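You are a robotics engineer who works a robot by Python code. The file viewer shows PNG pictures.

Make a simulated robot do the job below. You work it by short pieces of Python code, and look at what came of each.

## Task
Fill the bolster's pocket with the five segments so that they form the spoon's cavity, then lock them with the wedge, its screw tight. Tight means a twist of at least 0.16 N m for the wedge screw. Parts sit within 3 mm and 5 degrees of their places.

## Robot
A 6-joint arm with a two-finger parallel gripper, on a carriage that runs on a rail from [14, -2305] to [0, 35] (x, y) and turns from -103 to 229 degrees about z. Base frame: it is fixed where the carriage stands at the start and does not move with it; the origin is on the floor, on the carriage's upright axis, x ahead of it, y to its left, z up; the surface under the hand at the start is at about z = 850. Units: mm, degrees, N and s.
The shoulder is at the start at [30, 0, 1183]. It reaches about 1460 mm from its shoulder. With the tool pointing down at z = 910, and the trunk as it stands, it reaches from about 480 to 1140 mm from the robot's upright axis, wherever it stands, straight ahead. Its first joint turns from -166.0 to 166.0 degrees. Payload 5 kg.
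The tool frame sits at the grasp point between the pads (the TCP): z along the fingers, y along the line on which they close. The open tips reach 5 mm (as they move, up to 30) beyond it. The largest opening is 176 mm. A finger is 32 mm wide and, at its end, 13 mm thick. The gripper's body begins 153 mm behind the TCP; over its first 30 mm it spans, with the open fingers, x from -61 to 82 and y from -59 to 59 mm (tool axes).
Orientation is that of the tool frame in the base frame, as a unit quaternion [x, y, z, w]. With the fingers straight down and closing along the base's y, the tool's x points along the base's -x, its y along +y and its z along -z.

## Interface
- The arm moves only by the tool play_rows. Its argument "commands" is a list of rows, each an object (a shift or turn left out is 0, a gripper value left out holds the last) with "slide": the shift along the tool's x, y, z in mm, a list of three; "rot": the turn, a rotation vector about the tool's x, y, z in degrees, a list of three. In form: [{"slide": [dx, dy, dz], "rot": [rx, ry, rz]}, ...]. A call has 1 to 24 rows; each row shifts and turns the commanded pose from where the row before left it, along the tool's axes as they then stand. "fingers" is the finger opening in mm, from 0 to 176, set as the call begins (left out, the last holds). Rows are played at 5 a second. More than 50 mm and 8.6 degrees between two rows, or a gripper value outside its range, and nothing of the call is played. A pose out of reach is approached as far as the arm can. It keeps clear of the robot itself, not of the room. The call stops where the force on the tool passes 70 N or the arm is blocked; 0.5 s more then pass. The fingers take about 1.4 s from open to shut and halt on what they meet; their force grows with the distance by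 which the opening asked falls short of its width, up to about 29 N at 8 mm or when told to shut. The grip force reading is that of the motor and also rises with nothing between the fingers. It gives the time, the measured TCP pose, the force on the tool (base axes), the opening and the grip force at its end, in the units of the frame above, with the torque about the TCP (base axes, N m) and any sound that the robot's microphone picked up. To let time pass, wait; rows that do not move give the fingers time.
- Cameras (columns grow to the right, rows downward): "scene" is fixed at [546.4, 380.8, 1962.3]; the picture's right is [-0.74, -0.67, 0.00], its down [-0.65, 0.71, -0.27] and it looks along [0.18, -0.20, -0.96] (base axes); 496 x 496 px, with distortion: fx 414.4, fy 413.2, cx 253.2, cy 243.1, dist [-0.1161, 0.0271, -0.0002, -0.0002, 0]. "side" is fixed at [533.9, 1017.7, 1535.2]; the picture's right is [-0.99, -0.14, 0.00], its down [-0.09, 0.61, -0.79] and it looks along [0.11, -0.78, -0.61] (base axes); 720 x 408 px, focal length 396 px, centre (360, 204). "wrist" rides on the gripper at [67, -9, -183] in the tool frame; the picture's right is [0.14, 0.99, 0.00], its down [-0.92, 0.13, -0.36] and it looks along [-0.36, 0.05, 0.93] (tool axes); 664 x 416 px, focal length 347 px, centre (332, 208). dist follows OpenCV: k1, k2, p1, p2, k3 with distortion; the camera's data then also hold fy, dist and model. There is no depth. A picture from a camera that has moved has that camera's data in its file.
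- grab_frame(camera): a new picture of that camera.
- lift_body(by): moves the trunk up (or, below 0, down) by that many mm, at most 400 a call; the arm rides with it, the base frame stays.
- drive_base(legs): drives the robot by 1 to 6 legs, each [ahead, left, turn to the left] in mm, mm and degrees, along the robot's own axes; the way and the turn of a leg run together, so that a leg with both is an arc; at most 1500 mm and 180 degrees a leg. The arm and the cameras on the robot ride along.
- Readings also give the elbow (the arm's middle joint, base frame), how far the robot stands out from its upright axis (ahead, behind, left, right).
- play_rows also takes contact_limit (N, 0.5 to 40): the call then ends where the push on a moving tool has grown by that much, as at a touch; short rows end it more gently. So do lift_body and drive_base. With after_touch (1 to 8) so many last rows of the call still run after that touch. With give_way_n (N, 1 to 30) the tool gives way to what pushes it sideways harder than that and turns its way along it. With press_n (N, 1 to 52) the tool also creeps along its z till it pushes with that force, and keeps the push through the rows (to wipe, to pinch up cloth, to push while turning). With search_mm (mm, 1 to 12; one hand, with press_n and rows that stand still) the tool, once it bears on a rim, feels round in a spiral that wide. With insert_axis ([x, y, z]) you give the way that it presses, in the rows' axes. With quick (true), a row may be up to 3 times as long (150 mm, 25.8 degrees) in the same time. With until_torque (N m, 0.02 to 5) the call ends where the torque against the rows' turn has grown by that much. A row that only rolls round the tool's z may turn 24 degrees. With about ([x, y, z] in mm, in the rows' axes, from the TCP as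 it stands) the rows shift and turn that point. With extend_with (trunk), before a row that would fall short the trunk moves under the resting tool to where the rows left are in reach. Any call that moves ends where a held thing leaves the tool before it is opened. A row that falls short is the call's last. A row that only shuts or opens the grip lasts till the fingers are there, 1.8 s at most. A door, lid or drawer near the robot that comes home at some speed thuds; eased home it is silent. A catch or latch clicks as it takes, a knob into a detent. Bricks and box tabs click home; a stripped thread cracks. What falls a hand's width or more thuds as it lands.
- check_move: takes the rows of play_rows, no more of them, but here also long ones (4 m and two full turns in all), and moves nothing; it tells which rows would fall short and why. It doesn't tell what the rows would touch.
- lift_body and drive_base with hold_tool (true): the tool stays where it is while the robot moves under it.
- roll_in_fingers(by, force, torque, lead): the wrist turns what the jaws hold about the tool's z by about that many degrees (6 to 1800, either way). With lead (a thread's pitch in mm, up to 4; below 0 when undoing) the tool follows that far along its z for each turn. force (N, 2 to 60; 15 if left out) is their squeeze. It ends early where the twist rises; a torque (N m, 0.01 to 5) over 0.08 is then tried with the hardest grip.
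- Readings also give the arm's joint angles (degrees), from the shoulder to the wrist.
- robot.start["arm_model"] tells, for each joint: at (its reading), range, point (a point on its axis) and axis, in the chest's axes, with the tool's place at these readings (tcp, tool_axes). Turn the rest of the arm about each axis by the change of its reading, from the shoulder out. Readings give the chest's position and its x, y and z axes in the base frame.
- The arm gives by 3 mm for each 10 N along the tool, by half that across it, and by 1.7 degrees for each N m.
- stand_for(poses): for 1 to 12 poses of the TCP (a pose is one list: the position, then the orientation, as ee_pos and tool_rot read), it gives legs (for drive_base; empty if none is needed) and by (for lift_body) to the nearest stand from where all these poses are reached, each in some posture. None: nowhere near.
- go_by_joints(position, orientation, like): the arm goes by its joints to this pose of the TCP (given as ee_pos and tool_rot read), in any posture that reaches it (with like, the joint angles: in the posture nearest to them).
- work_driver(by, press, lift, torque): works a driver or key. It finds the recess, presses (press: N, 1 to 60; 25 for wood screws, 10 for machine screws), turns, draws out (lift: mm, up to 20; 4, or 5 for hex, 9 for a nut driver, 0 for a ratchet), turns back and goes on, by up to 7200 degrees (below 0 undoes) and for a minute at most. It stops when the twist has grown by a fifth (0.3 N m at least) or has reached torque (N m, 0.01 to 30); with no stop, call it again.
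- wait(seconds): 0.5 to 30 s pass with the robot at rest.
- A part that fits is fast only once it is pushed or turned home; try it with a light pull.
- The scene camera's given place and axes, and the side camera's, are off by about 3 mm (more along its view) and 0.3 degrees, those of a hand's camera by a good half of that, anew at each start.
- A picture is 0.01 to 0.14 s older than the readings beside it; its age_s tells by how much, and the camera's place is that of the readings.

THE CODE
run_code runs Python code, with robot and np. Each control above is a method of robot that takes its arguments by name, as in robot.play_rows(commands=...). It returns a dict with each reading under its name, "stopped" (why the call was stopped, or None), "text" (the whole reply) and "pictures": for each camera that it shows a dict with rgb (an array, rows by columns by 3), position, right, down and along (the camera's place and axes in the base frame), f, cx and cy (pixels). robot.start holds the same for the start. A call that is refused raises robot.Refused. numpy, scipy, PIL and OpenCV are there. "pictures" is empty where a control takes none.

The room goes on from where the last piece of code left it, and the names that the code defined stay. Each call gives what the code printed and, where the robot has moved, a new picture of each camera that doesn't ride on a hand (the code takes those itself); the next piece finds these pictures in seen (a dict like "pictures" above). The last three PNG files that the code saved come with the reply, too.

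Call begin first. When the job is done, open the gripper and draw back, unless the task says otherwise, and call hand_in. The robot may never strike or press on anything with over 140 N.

Request:
begin()

```text
The code runs in /workdir/runs/start0.
time_s: 0.0
ee_pos: [848.7, -198.0, 1192.1]
tool_rot: [0.0, 1.0, 0.0, 0.0]
ft_force: [-0.3, -0.1, 0.1]
moment: [0.01, 0.0, 0.0]
opening: 175.9
finger_force: 0.1
joint angles: [13.6, 34.1, 0.0, 82.4, 0.0, 63.5, -13.6]
elbow: [419.2, -94.9, 1696.8]
trunk travel left (down, up): [-150.0, 200.0]
robot x, y, heading: [0.6, -1.6, -0.2]
stands out: [910.0, 247.0, 350.0, 2536.0]
chest position: [0.1, 0.2, 1183.3]
chest axes: [[1.0, 0.0, 0.0], [0.0, 1.0, 0.0], [0.0, 0.0, 1.0]]
at 0 s; pictures: scene, side
```

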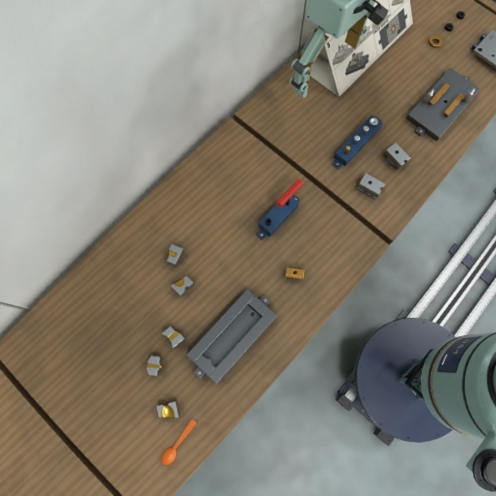

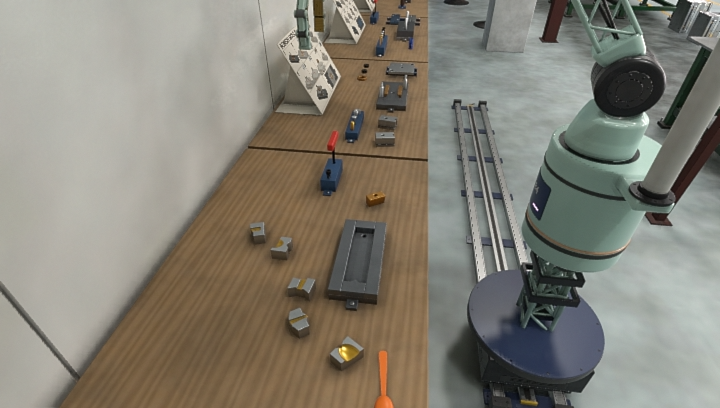

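```python
import numpy as np, cv2, json
from PIL import Image
print({k:(v if k!='pictures' else list(v.keys())) for k,v in robot.start.items() if k!='text'})
for c,p in robot.start['pictures'].items():
    print(c,{k:v for k,v in p.items() if k!='rgb'}, p['rgb'].shape)
def save(img,name,scale=1,box=None):
    im=Image.fromarray(np.asarray(img).astype(np.uint8))
    if box: im=im.crop(box)
    if scale!=1: im=im.resize((int(im.width*scale),int(im.height*scale)),Image.LANCZOS)
    im.save(name)
P=robot.start['pictures']
save(P['scene']['rgb'],'a.png',4,(120,160,340,480))
save(P['side']['rgb'],'b.png',4,(220,120,440,408))
w=robot.grab_frame(camera='wrist')
print(w['text'])
save(w['pictures']['wrist']['rgb'],'c.png',2)
```

```text
{'stopped': None, 'time_s': 0.0, 'ee_pos': [848.7, -198.0, 1192.1], 'tool_rot': [0.0, 1.0, 0.0, 0.0], 'ft_force': [-0.3, -0.1, 0.1], 'moment': [0.01, 0.0, 0.0], 'opening': 175.9, 'finger_force': 0.1, 'joint angles': [13.6, 34.1, 0.0, 82.4, 0.0, 63.5, -13.6], 'elbow': [419.2, -94.9, 1696.8], 'trunk travel left (down, up)': [-150.0, 200.0], 'robot x, y, heading': [0.6, -1.6, -0.2], 'stands out': [910.0, 247.0, 350.0, 2536.0], 'chest position': [0.1, 0.2, 1183.3], 'chest axes': [[1.0, 0.0, 0.0], [0.0, 1.0, 0.0], [0.0, 0.0, 1.0]], 'pictures': ['scene', 'wrist', 'side'], 'arm_model': {'at': [13.61, 34.12, 0.0, 82.43, -0.01, 63.45, -13.61], 'range': [[-164.0, 164.0], [-84.0, 118.0], [0.0, 0.0], [2.0, 147.0], [-164.0, 164.0], [-115.0, 115.0], [-172.0, 172.0]], 'point': [[30.0, 0.0, -178.0], [30.0, 0.0, 0.0], [136.3, -25.7, 161.3], [420.4, -94.5, 512.5], [570.8, -130.9, 485.5], [848.9, -198.3, 342.5], [848.9, -198.3, 272.5]], 'axis': [[0.0, 0.0, -1.0], [0.2353, 0.9719, 0.0], [0.0, 0.0, 0.0], [0.2353, 0.9719, 0.0], [0.8694, -0.2105, -0.447], [0.2353, 0.9719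, -0.0001], [-0.0001, -0.0001, -1.0]], 'slides': [False, False, False, False, False, False, False], 'tcp': [848.8, -198.3, 9.5], 'tool_axes': [[-1.0, 0.0, 0.0001], [0.0, 1.0, -0.0001], [-0.0001, -0.0001, -1.0]]}}
scene {'position': array([ 546.4,  380.8, 1962.3]), 'right': array([-0.7382, -0.6746,  0.    ]), 'down': array([-0.6487,  0.7099, -0.2742]), 'along': array([ 0.1849, -0.2024, -0.9617]), 'f': 414.4, 'cx': 253.2, 'cy': 243.1, 'fy': 413.2, 'dist': array([-0.1161,  0.0271, -0.0002, -0.0002,  0.    ]), 'model': 'radial', 'age_s': 0.027} (496, 496, 3)
wrist {'position': array([ 783.1, -208.4, 1376.8]), 'right': array([-1.398e-01,  9.902e-01,  5.000e-04]), 'down': array([0.9228, 0.1301, 0.3627]), 'along': array([ 0.3591,  0.0511, -0.9319]), 'f': 347.4, 'cx': 332.0, 'cy': 208.0, 'age_s': 0.048} (416, 664, 3)
side {'position': array([ 533.9, 1017.7, 1535.2]), 'right': array([-0.9896, -0.1439,  0.    ]), 'down': array([-0.0881,  0.6058, -0.7907]), 'along': array([ 0.1138, -0.7825, -0.6122]), 'f': 395.9, 'cx': 360.0, 'cy': 204.0, 'age_s': 0.05} (408, 720, 3)
taken
at 0 s; pictures: a.png, b.png, c.png
```

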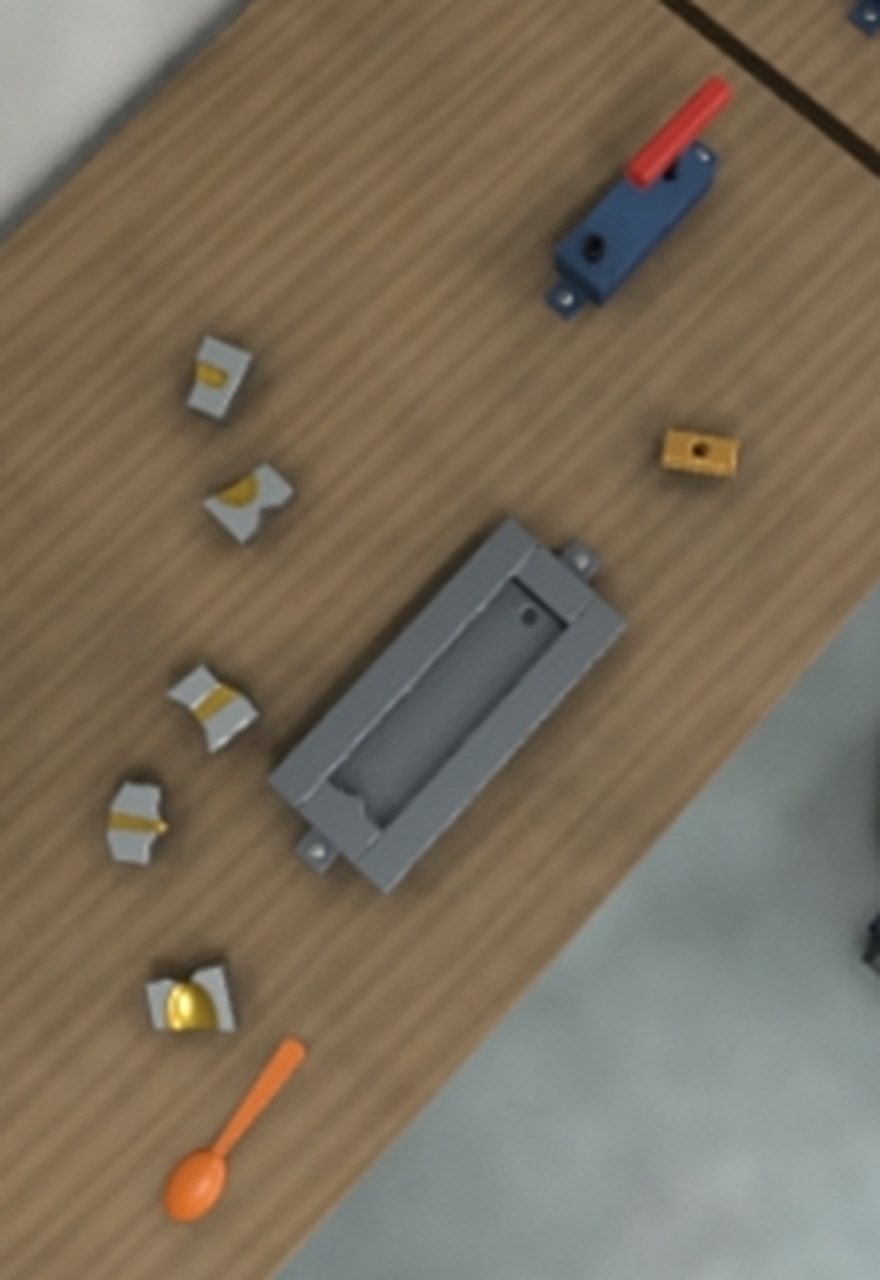

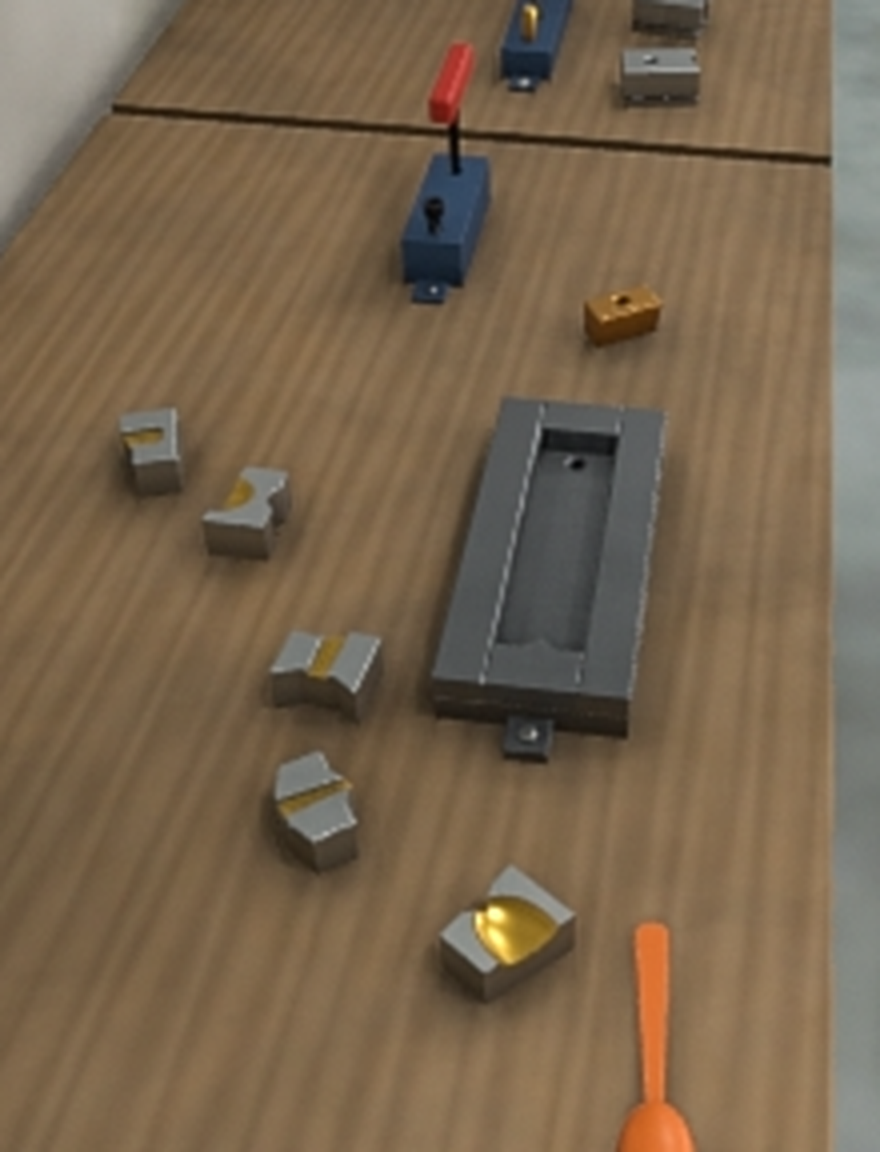

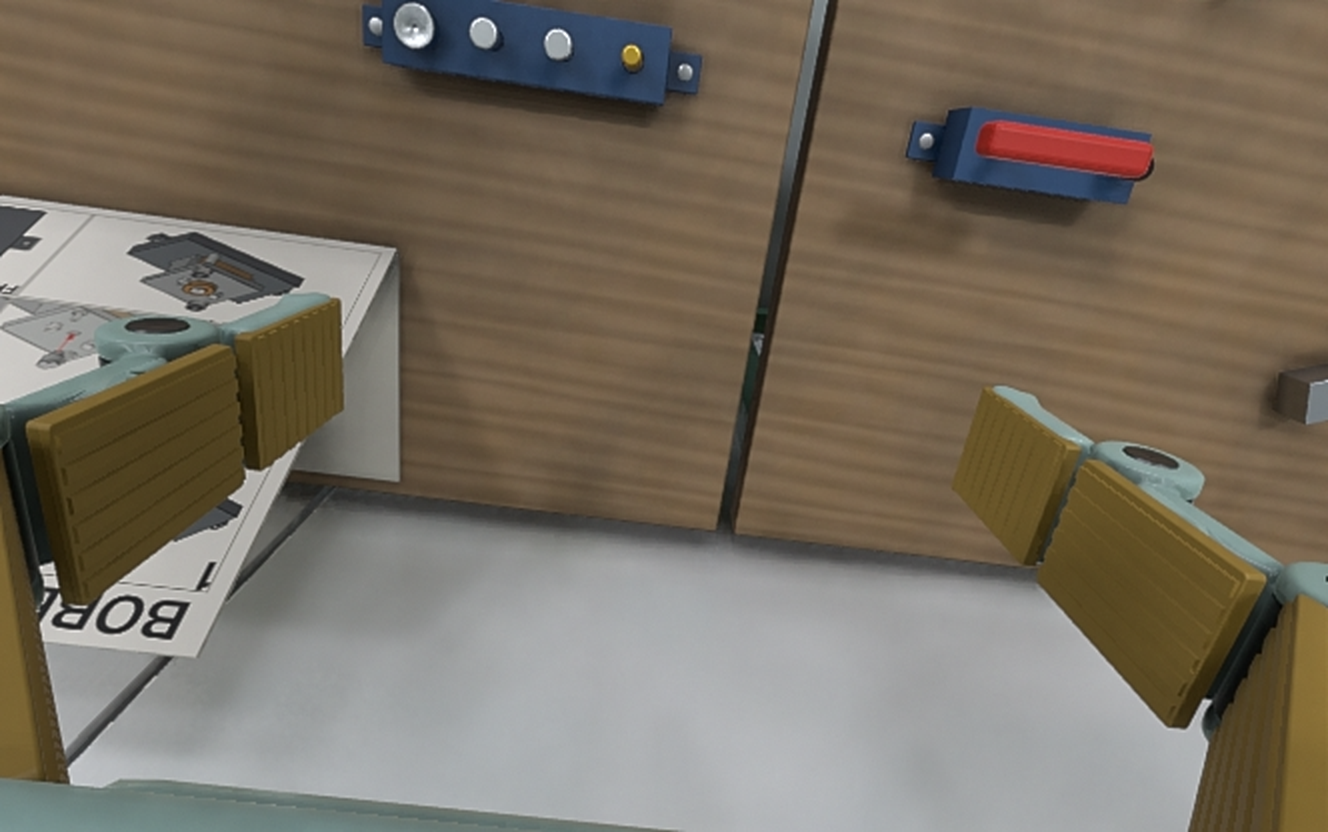

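```python
from scipy.spatial.transform import Rotation as Rot
def ray(p,u,v):
    if 'dist' in p and p.get('dist') is not None:
        K=np.array([[p['f'],0,p['cx']],[0,p.get('fy',p['f']),p['cy']],[0,0,1.]])
        x,y=cv2.undistortPoints(np.array([[[u,v]]],float),K,np.array(p['dist'],float))[0,0]
    else:
        x=(u-p['cx'])/p['f']; y=(v-p['cy'])/p['f']
    d=np.array(p['along'])+x*np.array(p['right'])+y*np.array(p['down'])
    return np.array(p['position'],float),d/np.linalg.norm(d)
def onz(p,u,v,z):
    o,d=ray(p,u,v); return o+d*(z-o[2])/d[2]
def proj(p,X):
    X=np.atleast_2d(np.array(X,float))-np.array(p['position'])
    x=X@np.array(p['right']); y=X@np.array(p['down']); z=X@np.array(p['along'])
    x=x/z;y=y/z
    if 'dist' in p and p.get('dist') is not None:
        k1,k2,p1,p2,k3=p['dist']; r2=x*x+y*y; s=1+k1*r2+k2*r2**2+k3*r2**3
        x,y=x*s+2*p1*x*y+p2*(r2+2*x*x), y*s+p1*(r2+2*y*y)+2*p2*x*y
    return np.stack([p['cx']+p['f']*x,p['cy']+p.get('fy',p['f'])*y],1)
def tri(obs):
    A=np.zeros((3,3));b=np.zeros(3);R=[]
    for p,u,v in obs:
        o,d=ray(p,u,v); M=np.eye(3)-np.outer(d,d); A+=M;b+=M@o;R.append((o,M))
    X=np.linalg.solve(A,b)
    return X,[round(float(np.linalg.norm(M@(X-o))),2) for o,M in R]
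np.set_printoptions(precision=2,suppress=True,linewidth=150)
S=P['scene'];D=P['side']
def sc(u,v): return (S,120+u/4-0.5,160+v/4-0.5)
def sd(u,v): return (D,220+u/4-0.5,120+v/4-0.5)
for n,a,b in [('bol corner1',(511,518),(504,399)),('c2',(626,624),(665,410)),('c3',(388,890),(631,699)),('c4',(271,779),(433,680)),
 ('wedge hole',(700,449),(622,300)),('screw',(594,244),(434,207)),('handle',(680,130),(452,75)),('segA',(220,377),(150,433)),('segB',(248,500),(248,492)),('segC',(213,705),(327,655)),('segD',(135,822),(314,797)),('segE',(192,1003),(510,925)),('spoon end',(295,1043),(652,927)),('hole',(528,615),(576,463))]:
    print(n,*tri([sc(*a),sd(*b)]))
```

```text
bol corner1 [680.89 257.66 887.28] [0.85, 0.85]
c2 [578.58 259.17 891.96] [0.4, 0.4]
c3 [576.25 483.2  884.22] [0.79, 0.79]
c4 [679.48 484.38 882.69] [0.57, 0.57]
wedge hole [619.4  138.78 885.47] [0.39, 0.39]
screw [761.33  87.45 915.61] [0.41, 0.41]
handle [759.93  10.84 980.54] [1.33, 1.33]
segA [892.03 319.69 885.35] [2.21, 2.21]
segB [815.92 366.06 889.12] [0.58, 0.58]
segC [739.19 476.45 883.48] [0.26, 0.26]
segD [723.48 563.18 880.78] [0.38, 0.38]
segE [617.75 617.05 879.52] [1.54, 1.54]
spoon end [554.2  594.6  856.92] [1.74, 1.74]
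hole [630.06 295.84 873.51] [0.06, 0.06]
at 0 s; pictures: none, as the robot has not moved
```

```python
import time
R0=Rot.from_quat([0,1,0,0])
def RZ(yaw): return Rot.from_euler('z',yaw,degrees=True)*R0
last={'r':robot.start}
def upd(r):
    last['r']=r; return r
def pose():
    r=last['r']; return np.array(r['ee_pos'],float),Rot.from_quat(r['tool_rot'])
def yaw_of(R):
    x=R.apply([1,0,0]); return np.degrees(np.arctan2(-x[1],-x[0]))
def brief(r):
    R=Rot.from_quat(r['tool_rot']); z=R.apply([0,0,1])
    print('t',r['time_s'],'pos',r['ee_pos'],'yaw %.2f'%yaw_of(R),'z',np.round(z,3),'F',r['ft_force'],'M',r['moment'],'open',r['opening'],'gf',r['finger_force'],'stop:',r['stopped'])
def mkrows(p0,Ra,p1,Rb,step=40,astep=8.0):
    d=np.array(p1,float)-p0; rv=(Ra.inv()*Rb).as_rotvec()
    n=int(max(1,np.ceil(np.linalg.norm(d)/step),np.ceil(np.degrees(np.linalg.norm(rv))/astep)))
    rows=[];R=Ra
    for i in range(n):
        rows.append({'slide':[float(v) for v in R.inv().apply(d/n)],'rot':[float(v) for v in np.degrees(rv/n)]})
        R=R*Rot.from_rotvec(rv/n)
    return rows
def move(p1,Rb=None,step=40,astep=8.0,quiet=False,**kw):
    p0,Ra=pose()
    if Rb is None: Rb=Ra
    if np.isscalar(Rb): Rb=RZ(Rb)
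    rows=mkrows(p0,Ra,p1,Rb,step,astep)
    for i in range(0,len(rows),24):
        r=upd(robot.play_rows(commands=rows[i:i+24],**kw))
        if r['stopped']: break
    if not quiet or r['stopped']: brief(r)
    return r
def wr():
    return robot.grab_frame(camera='wrist')['pictures']['wrist']
r=move([660,370,1192],0)
print(r['text']); print(r['pictures'].keys())
r=move([660,370,1010],0)
W1=wr(); save(W1['rgb'],'a.png',2)
print({k:v for k,v in W1.items() if k!='rgb'})
```

```text
t 3.6 pos [660.3, 369.9, 1192.6] yaw -0.00 z [ 0.   -0.01 -1.  ] F [0.6, -0.4, -0.4] M [-0.01, 0.02, 0.03] open 175.9 gf 0.1 stop: None
time_s: 3.6
ee_pos: [660.3, 369.9, 1192.6]
tool_rot: [0.0, 1.0, -0.004, 0.0]
ft_force: [0.6, -0.4, -0.4]
moment: [-0.01, 0.02, 0.03]
opening: 175.9
finger_force: 0.1
joint angles: [-30.6, 25.2, 0.0, 99.0, -0.3, 55.9, 30.8]
elbow: [304.1, 161.6, 1753.4]
joints allow a turn about the tool's z of: [140.0, -200.0]
trunk travel left (down, up): [-150.0, 200.0]
robot x, y, heading: [0.6, -1.7, -0.2]
stands out: [729.0, 247.0, 491.0, 2536.0]
chest position: [0.1, 0.1, 1183.3]
chest axes: [[1.0, -0.0001, 0.0], [0.0001, 1.0, 0.0], [0.0, 0.0, 1.0]]
dict_keys([])
t 5.1 pos [657.8, 371.6, 1009.4] yaw -0.00 z [ 0.  0. -1.] F [0.6, 0.3, -0.3] M [0.03, -0.04, 0.02] open 175.9 gf 0.1 stop: None
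{'position': array([ 592.8,  360.6, 1194. ]), 'right': array([-0.14,  0.99,  0.01]), 'down': array([0.92, 0.13, 0.36]), 'along': array([ 0.36,  0.06, -0.93]), 'f': 347.4, 'cx': 332.0, 'cy': 208.0, 'age_s': 0.028}
at 5 s; pictures: scene, side, a.png
```

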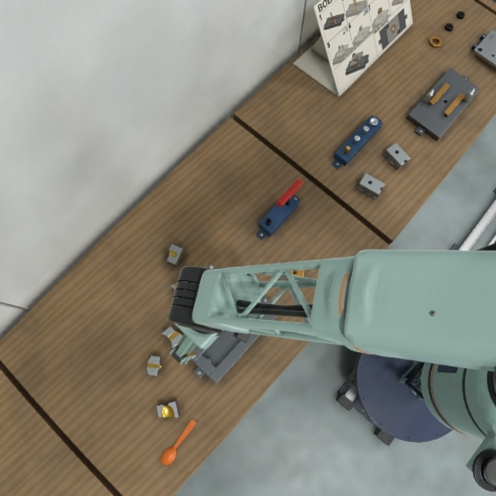

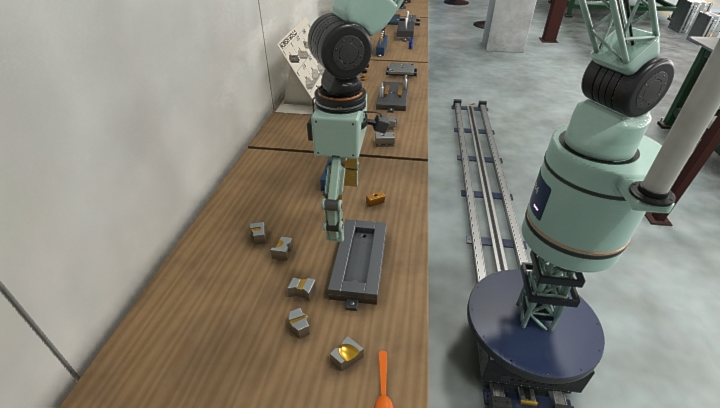

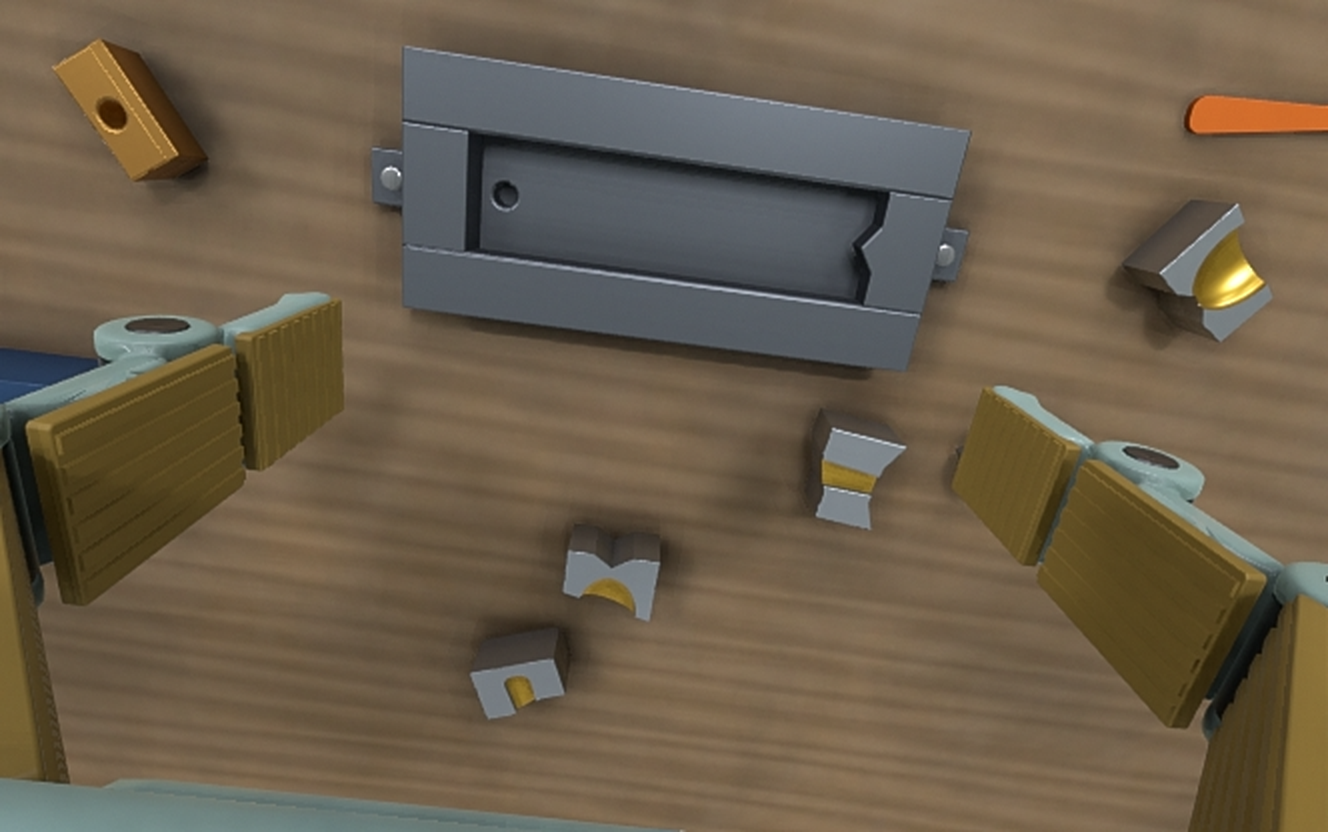

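```python
Z={'slide':[0,0,0],'rot':[0,0,0]}
def grip(o,n=1,quiet=False):
    r=upd(robot.play_rows(commands=[Z]*n,fingers=o))
    if not quiet: brief(r)
    return r
FI={};FS={}
for o in [100,60,45,20,0]:
    r=grip(o)
    FI[o]=wr(); FS[o]=robot.grab_frame(camera='side')['pictures']['side']
print(r['text'])
np.set_printoptions(precision=4)
print({k:v for k,v in FI[0].items() if k!='rgb'})
np.set_printoptions(precision=2)
save(np.vstack([np.hstack([FI[100]['rgb'],FI[45]['rgb']]),np.hstack([FI[20]['rgb'],FI[0]['rgb']])]),'a.png',1.3)
save(np.hstack([FS[o]['rgb'][140:270,310:370] for o in FS]),'b.png',5)
```

```text
t 6.2 pos [657.9, 371.4, 1009.4] yaw -0.00 z [ 0.    0.01 -1.  ] F [-0.4, 0.5, 1.3] M [0.0, 0.0, 0.03] open 100.4 gf 0.2 stop: None
t 7.2 pos [657.9, 371.4, 1009.5] yaw -0.00 z [ 0.    0.01 -1.  ] F [-0.1, -0.3, 0.7] M [0.0, -0.01, 0.04] open 60.3 gf 0.0 stop: None
t 7.8 pos [657.9, 371.4, 1009.5] yaw -0.00 z [ 0.    0.01 -1.  ] F [-0.1, 0.6, 0.3] M [-0.02, -0.01, 0.03] open 45.0 gf 0.1 stop: None
t 8.6 pos [657.9, 371.4, 1009.5] yaw -0.00 z [ 0.    0.01 -1.  ] F [-0.1, 0.5, -0.2] M [0.04, 0.04, 0.04] open 20.5 gf 0.1 stop: None
t 9.4 pos [657.9, 371.4, 1009.5] yaw -0.00 z [ 0.    0.01 -1.  ] F [0.4, 0.9, 0.8] M [0.01, 0.04, -0.02] open 0.1 gf 19.6 stop: None
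time_s: 9.4
ee_pos: [657.9, 371.4, 1009.5]
tool_rot: [0.0, 1.0, 0.004, 0.002]
ft_force: [0.4, 0.9, 0.8]
mean force: [0.11, -0.21, 0.04]
moment: [0.01, 0.04, -0.02]
opening: 0.1
finger_force: 19.6
joint angles: [-30.5, 34.9, 0.0, 107.9, 0.4, 36.9, 30.2]
elbow: [381.2, 206.9, 1692.4]
joints allow a turn about the tool's z of: [140.0, -200.0]
trunk travel left (down, up): [-150.0, 200.0]
robot x, y, heading: [0.6, -1.6, -0.2]
stands out: [730.0, 247.0, 437.0, 2536.0]
chest position: [0.1, 0.2, 1183.3]
chest axes: [[1.0, 0.0, 0.0], [0.0, 1.0, 0.0], [0.0, 0.0, 1.0]]
{'position': array([ 592.7,  360.3, 1193.9]), 'right': array([-0.1383,  0.9904,  0.0064]), 'down': array([0.9223, 0.1264, 0.3652]), 'along': array([ 0.3609,  0.0564, -0.9309]), 'f': 347.4, 'cx': 332.0, 'cy': 208.0, 'age_s': 0.034}
at 9 s; pictures: scene, side, a.png, b.png
```

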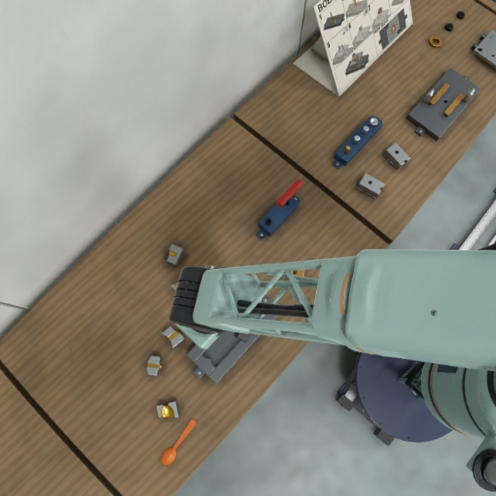

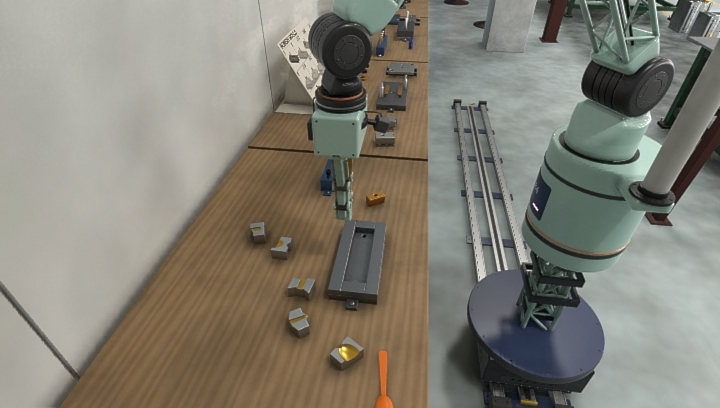

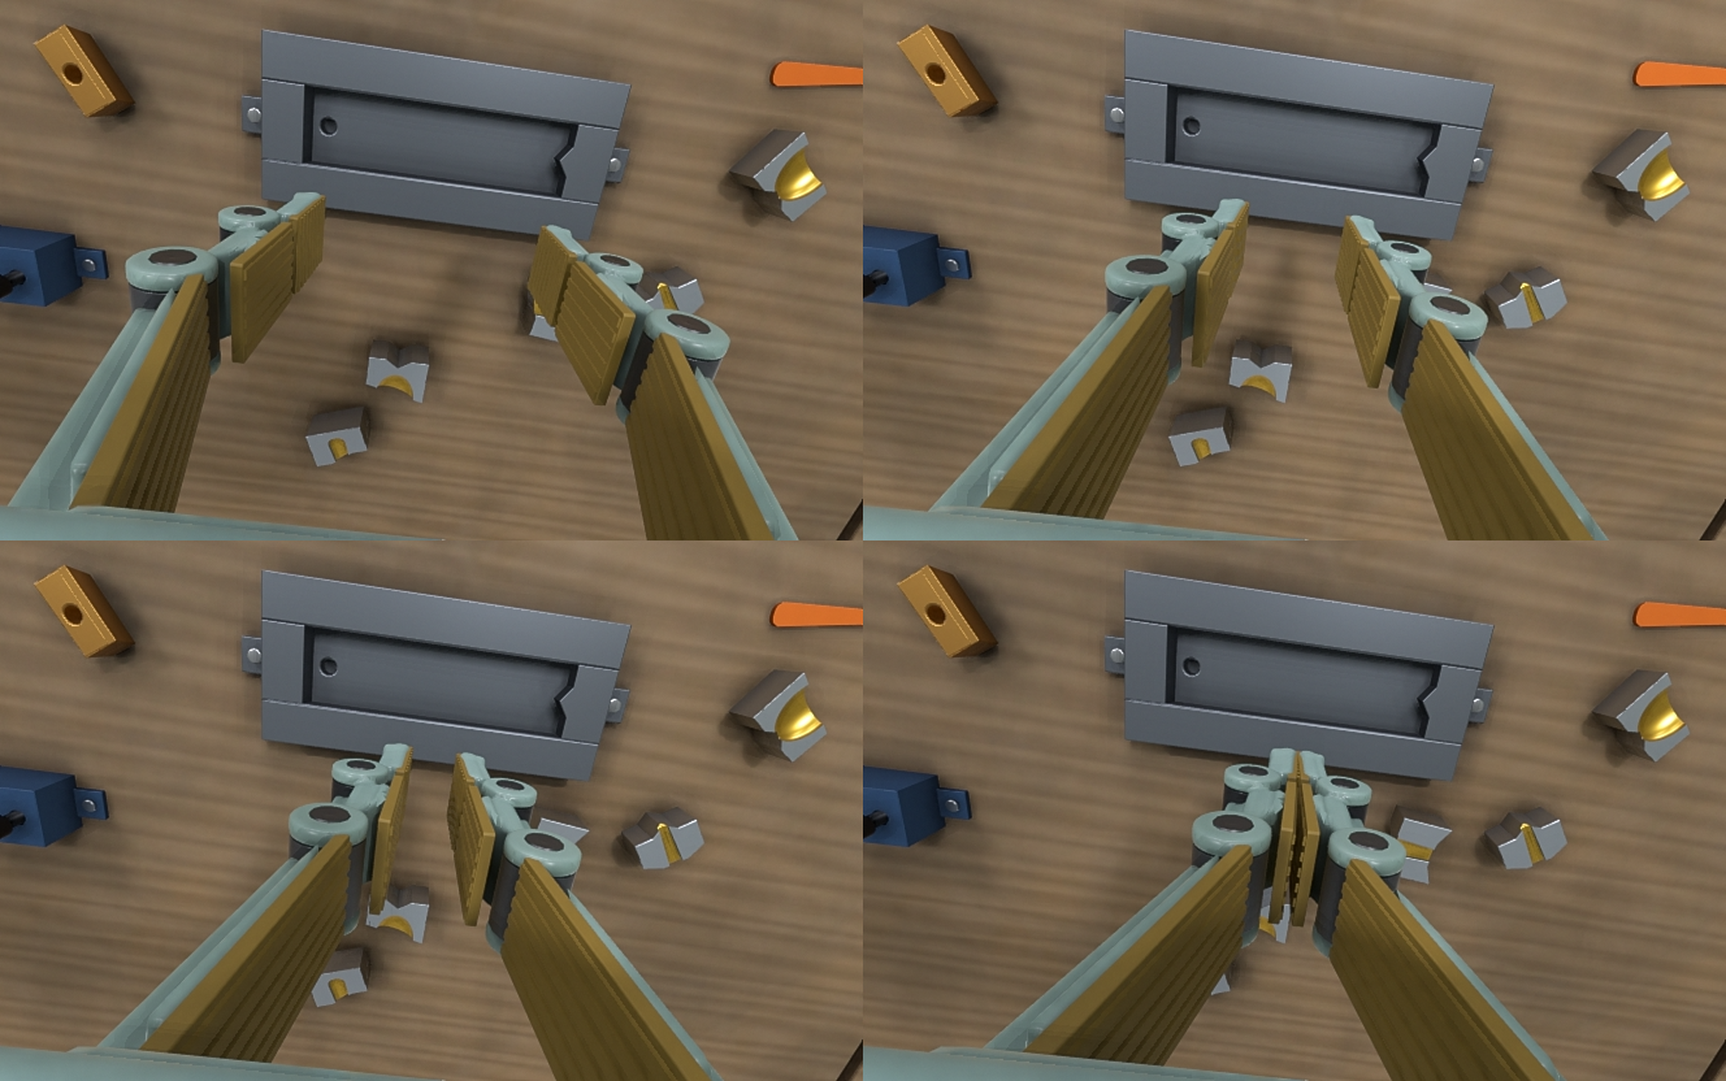

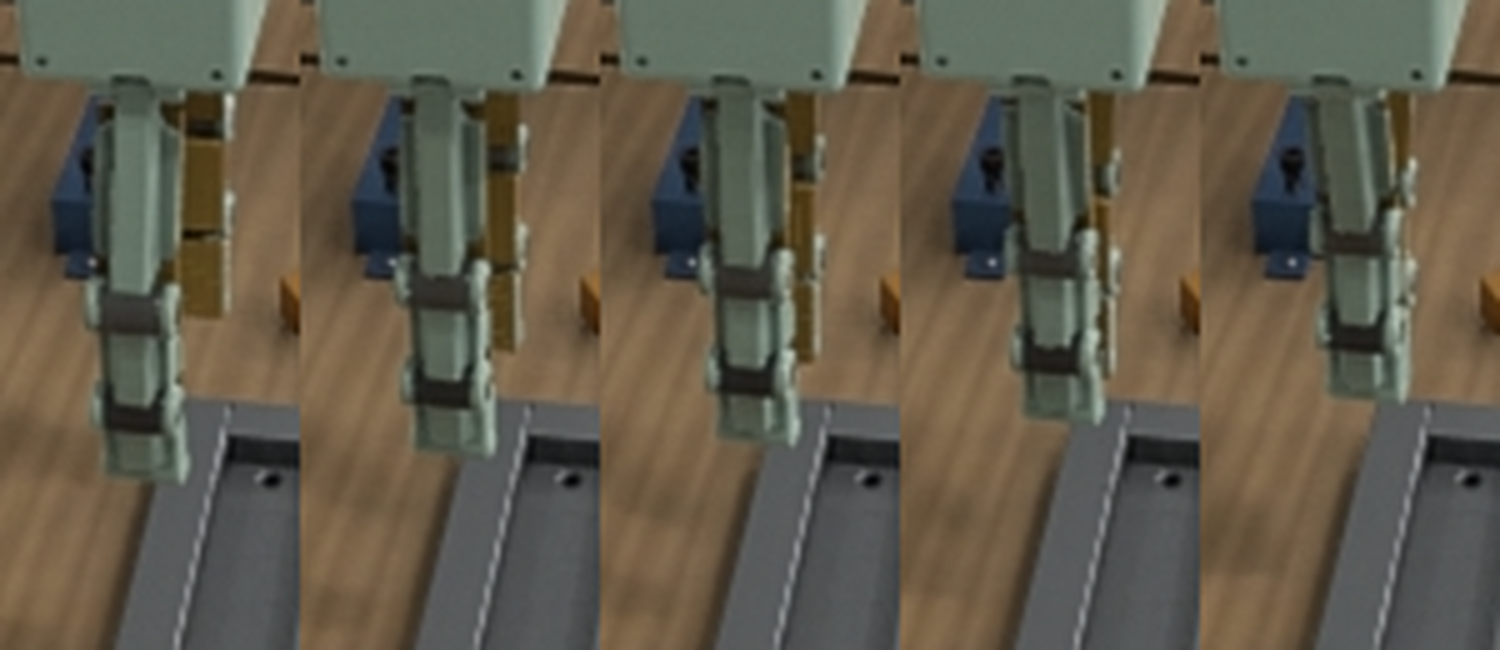

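```python
grip(176)
V={}
def view(name,p,yaw):
    r=move(p,yaw); robot.wait(seconds=0.5); V[name]=wr(); upd(robot.wait(seconds=0.5)); V[name]['tcp']=pose(); return V[name]
view('bol0',[665,372,925],0)
view('wedge0',[650,145,925],0)
view('A0',[900,322,925],0)
view('B0',[835,368,925],0)
view('C0',[760,480,925],0)
view('D0',[745,565,925],0)
view('E0',[640,620,925],0)
save(V['bol0']['rgb'],'a.png',2)
save(np.vstack([np.hstack([V['wedge0']['rgb'],V['A0']['rgb']]),np.hstack([V['B0']['rgb'],V['C0']['rgb']]),np.hstack([V['D0']['rgb'],V['E0']['rgb']])]),'b.png',1.3)
```

```text
t 11.2 pos [657.9, 371.4, 1009.5] yaw -0.00 z [ 0.    0.01 -1.  ] F [0.4, 0.0, -0.5] M [-0.01, 0.02, 0.0] open 175.4 gf 0.0 stop: None
t 12.3 pos [666.4, 373.3, 926.5] yaw 0.12 z [-0.01  0.   -1.  ] F [-0.6, 0.2, 0.7] M [0.02, -0.08, -0.02] open 175.4 gf 0.1 stop: None
t 14.9 pos [649.4, 144.1, 923.9] yaw -0.00 z [ 0.    0.01 -1.  ] F [0.3, -0.9, 0.5] M [0.01, 0.02, -0.01] open 175.4 gf 0.1 stop: None
t 17.9 pos [899.2, 320.3, 926.0] yaw -0.00 z [-0.01 -0.01 -1.  ] F [-1.1, -0.1, -0.2] M [0.07, -0.06, 0.01] open 175.4 gf 0.1 stop: None
t 19.7 pos [836.2, 367.6, 924.2] yaw 0.00 z [ 0.01 -0.01 -1.  ] F [0.1, 0.1, 0.3] M [0.05, 0.06, 0.0] open 175.4 gf 0.1 stop: None
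t 21.9 pos [759.1, 479.6, 927.2] yaw -0.11 z [ 0.   -0.01 -1.  ] F [1.2, 0.1, -0.6] M [0.07, 0.07, -0.01] open 175.4 gf 0.0 stop: None
t 23.9 pos [746.3, 566.7, 926.1] yaw 0.34 z [ 0. -0. -1.] F [0.3, 0.3, 0.2] M [0.02, 0.01, 0.0] open 175.4 gf 0.1 stop: None
t 25.9 pos [638.2, 620.1, 922.5] yaw -0.23 z [ 0.01 -0.   -1.  ] F [0.4, 1.9, 0.7] M [0.02, 0.02, 0.01] open 175.4 gf 0.0 stop: None
at 27 s; pictures: scene, side, a.png, b.png
```

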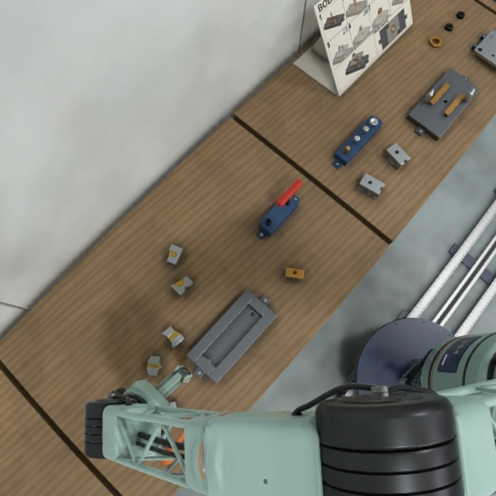

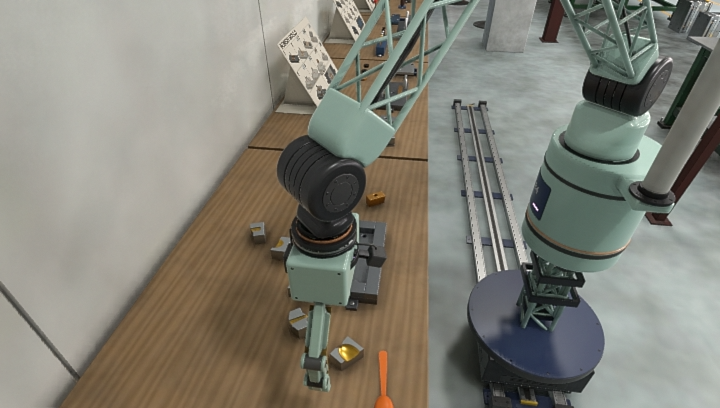

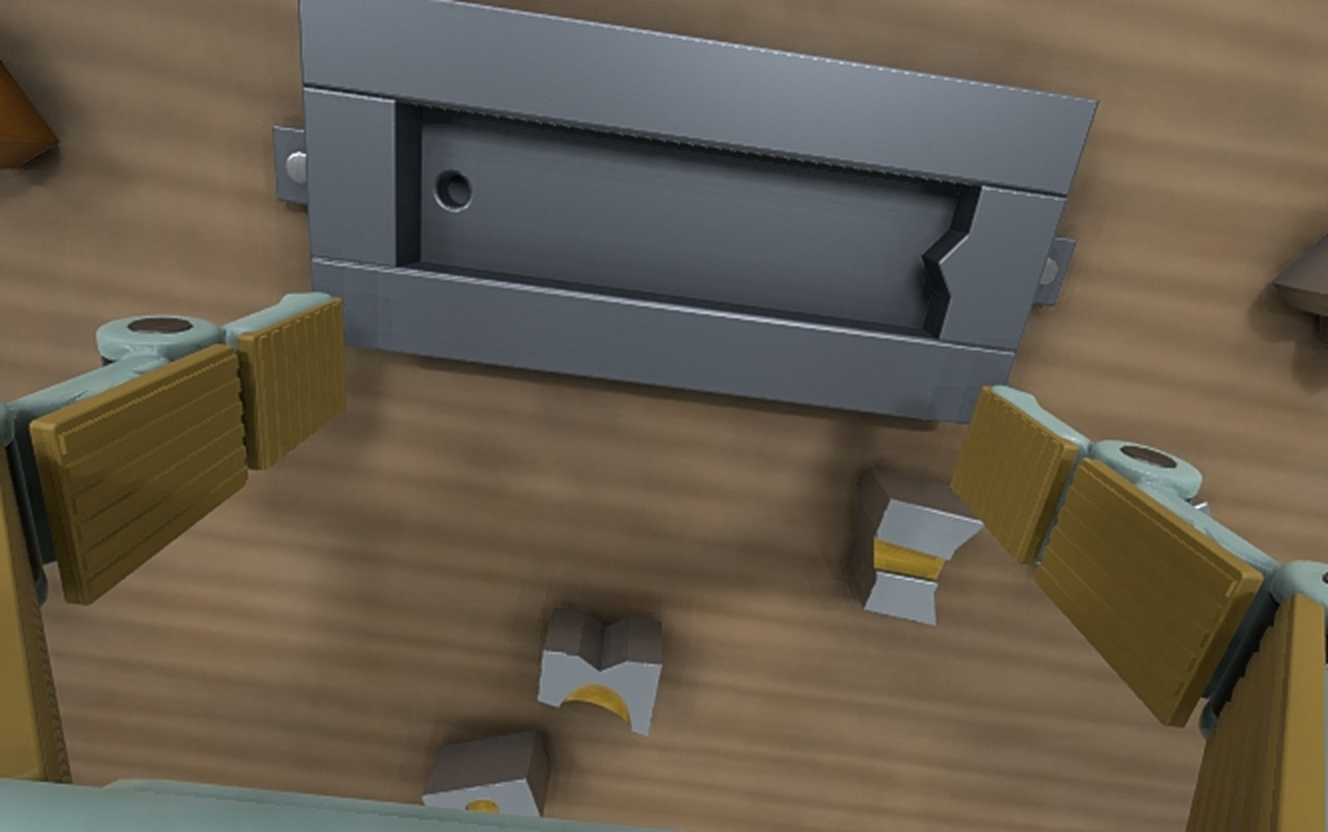

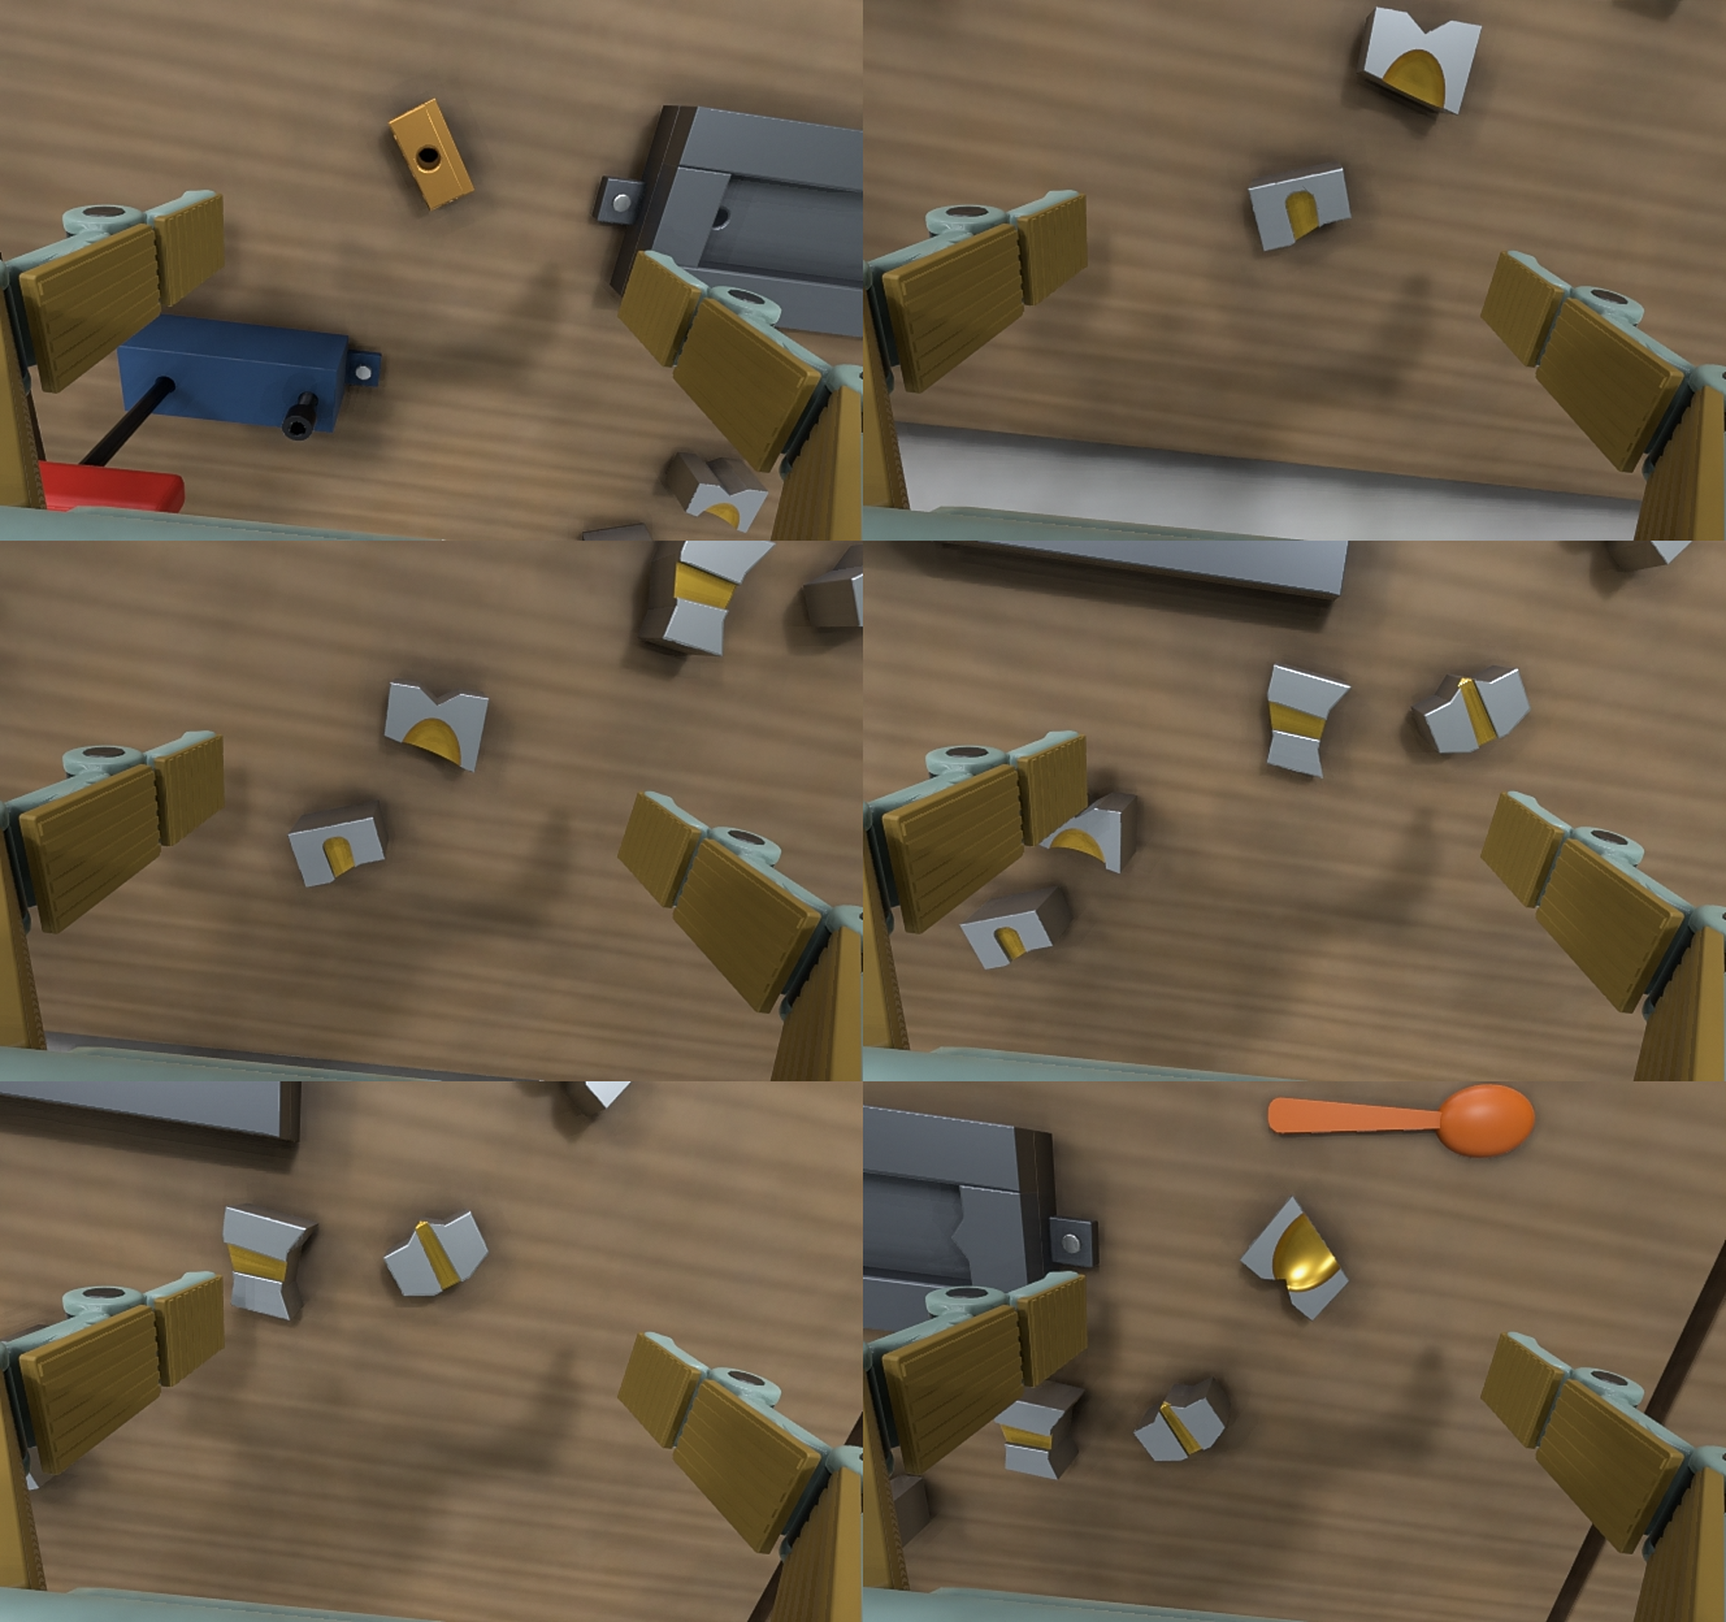

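```python
move([640,600,960],0)
view('bol45',[650,400,935],45)
view('bol90',[628,430,935],90)
view('bol90b',[628,340,925],90)
view('bol180',[600,372,925],178)
view('bol90c',[720,440,935],90)
view('bolm90',[628,330,935],-90)
save(np.vstack([np.hstack([V['bol45']['rgb'],V['bol90']['rgb']]),np.hstack([V['bol90b']['rgb'],V['bol180']['rgb']]),np.hstack([V['bol90c']['rgb'],V['bolm90']['rgb']])]),'b.png',1.3)
```

```text
t 27.7 pos [642.3, 601.4, 960.8] yaw -0.23 z [-0.  0. -1.] F [0.3, -0.2, 0.2] M [-0.06, 0.04, 0.04] open 175.4 gf 0.1 stop: None
t 29.3 pos [648.2, 397.9, 935.6] yaw 45.43 z [ 0.01  0.   -1.  ] F [0.9, -0.4, 0.5] M [0.0, 0.01, -0.01] open 175.4 gf 0.1 stop: None
t 31.9 pos [626.5, 429.6, 935.0] yaw 90.16 z [-0. -0. -1.] F [-0.1, -1.0, -0.6] M [0.01, -0.02, -0.04] open 175.4 gf 0.2 stop: None
t 33.9 pos [627.6, 341.1, 925.9] yaw 90.00 z [-0.01  0.01 -1.  ] F [1.2, -0.5, -0.2] M [-0.02, -0.01, -0.02] open 175.4 gf 0.1 stop: None
t 37.7 pos [599.7, 371.7, 925.5] yaw 178.17 z [-0.01 -0.   -1.  ] F [0.0, 1.1, 0.3] M [-0.01, 0.04, -0.02] open 175.4 gf 0.0 stop: None
t 41.3 pos [720.2, 440.4, 935.5] yaw 90.08 z [-0.    0.01 -1.  ] F [-0.6, -0.2, -0.2] M [-0.01, -0.01, -0.02] open 175.4 gf 0.0 stop: None
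t 45.8 pos [659.1, 370.2, 934.4] yaw -153.17 z [ 0.02 -0.02 -1.  ] F [-0.3, 0.2, -0.4] M [0.01, -0.06, 0.01] open 175.4 gf 0.0 stop: None
at 47 s; pictures: scene, side, b.png
```

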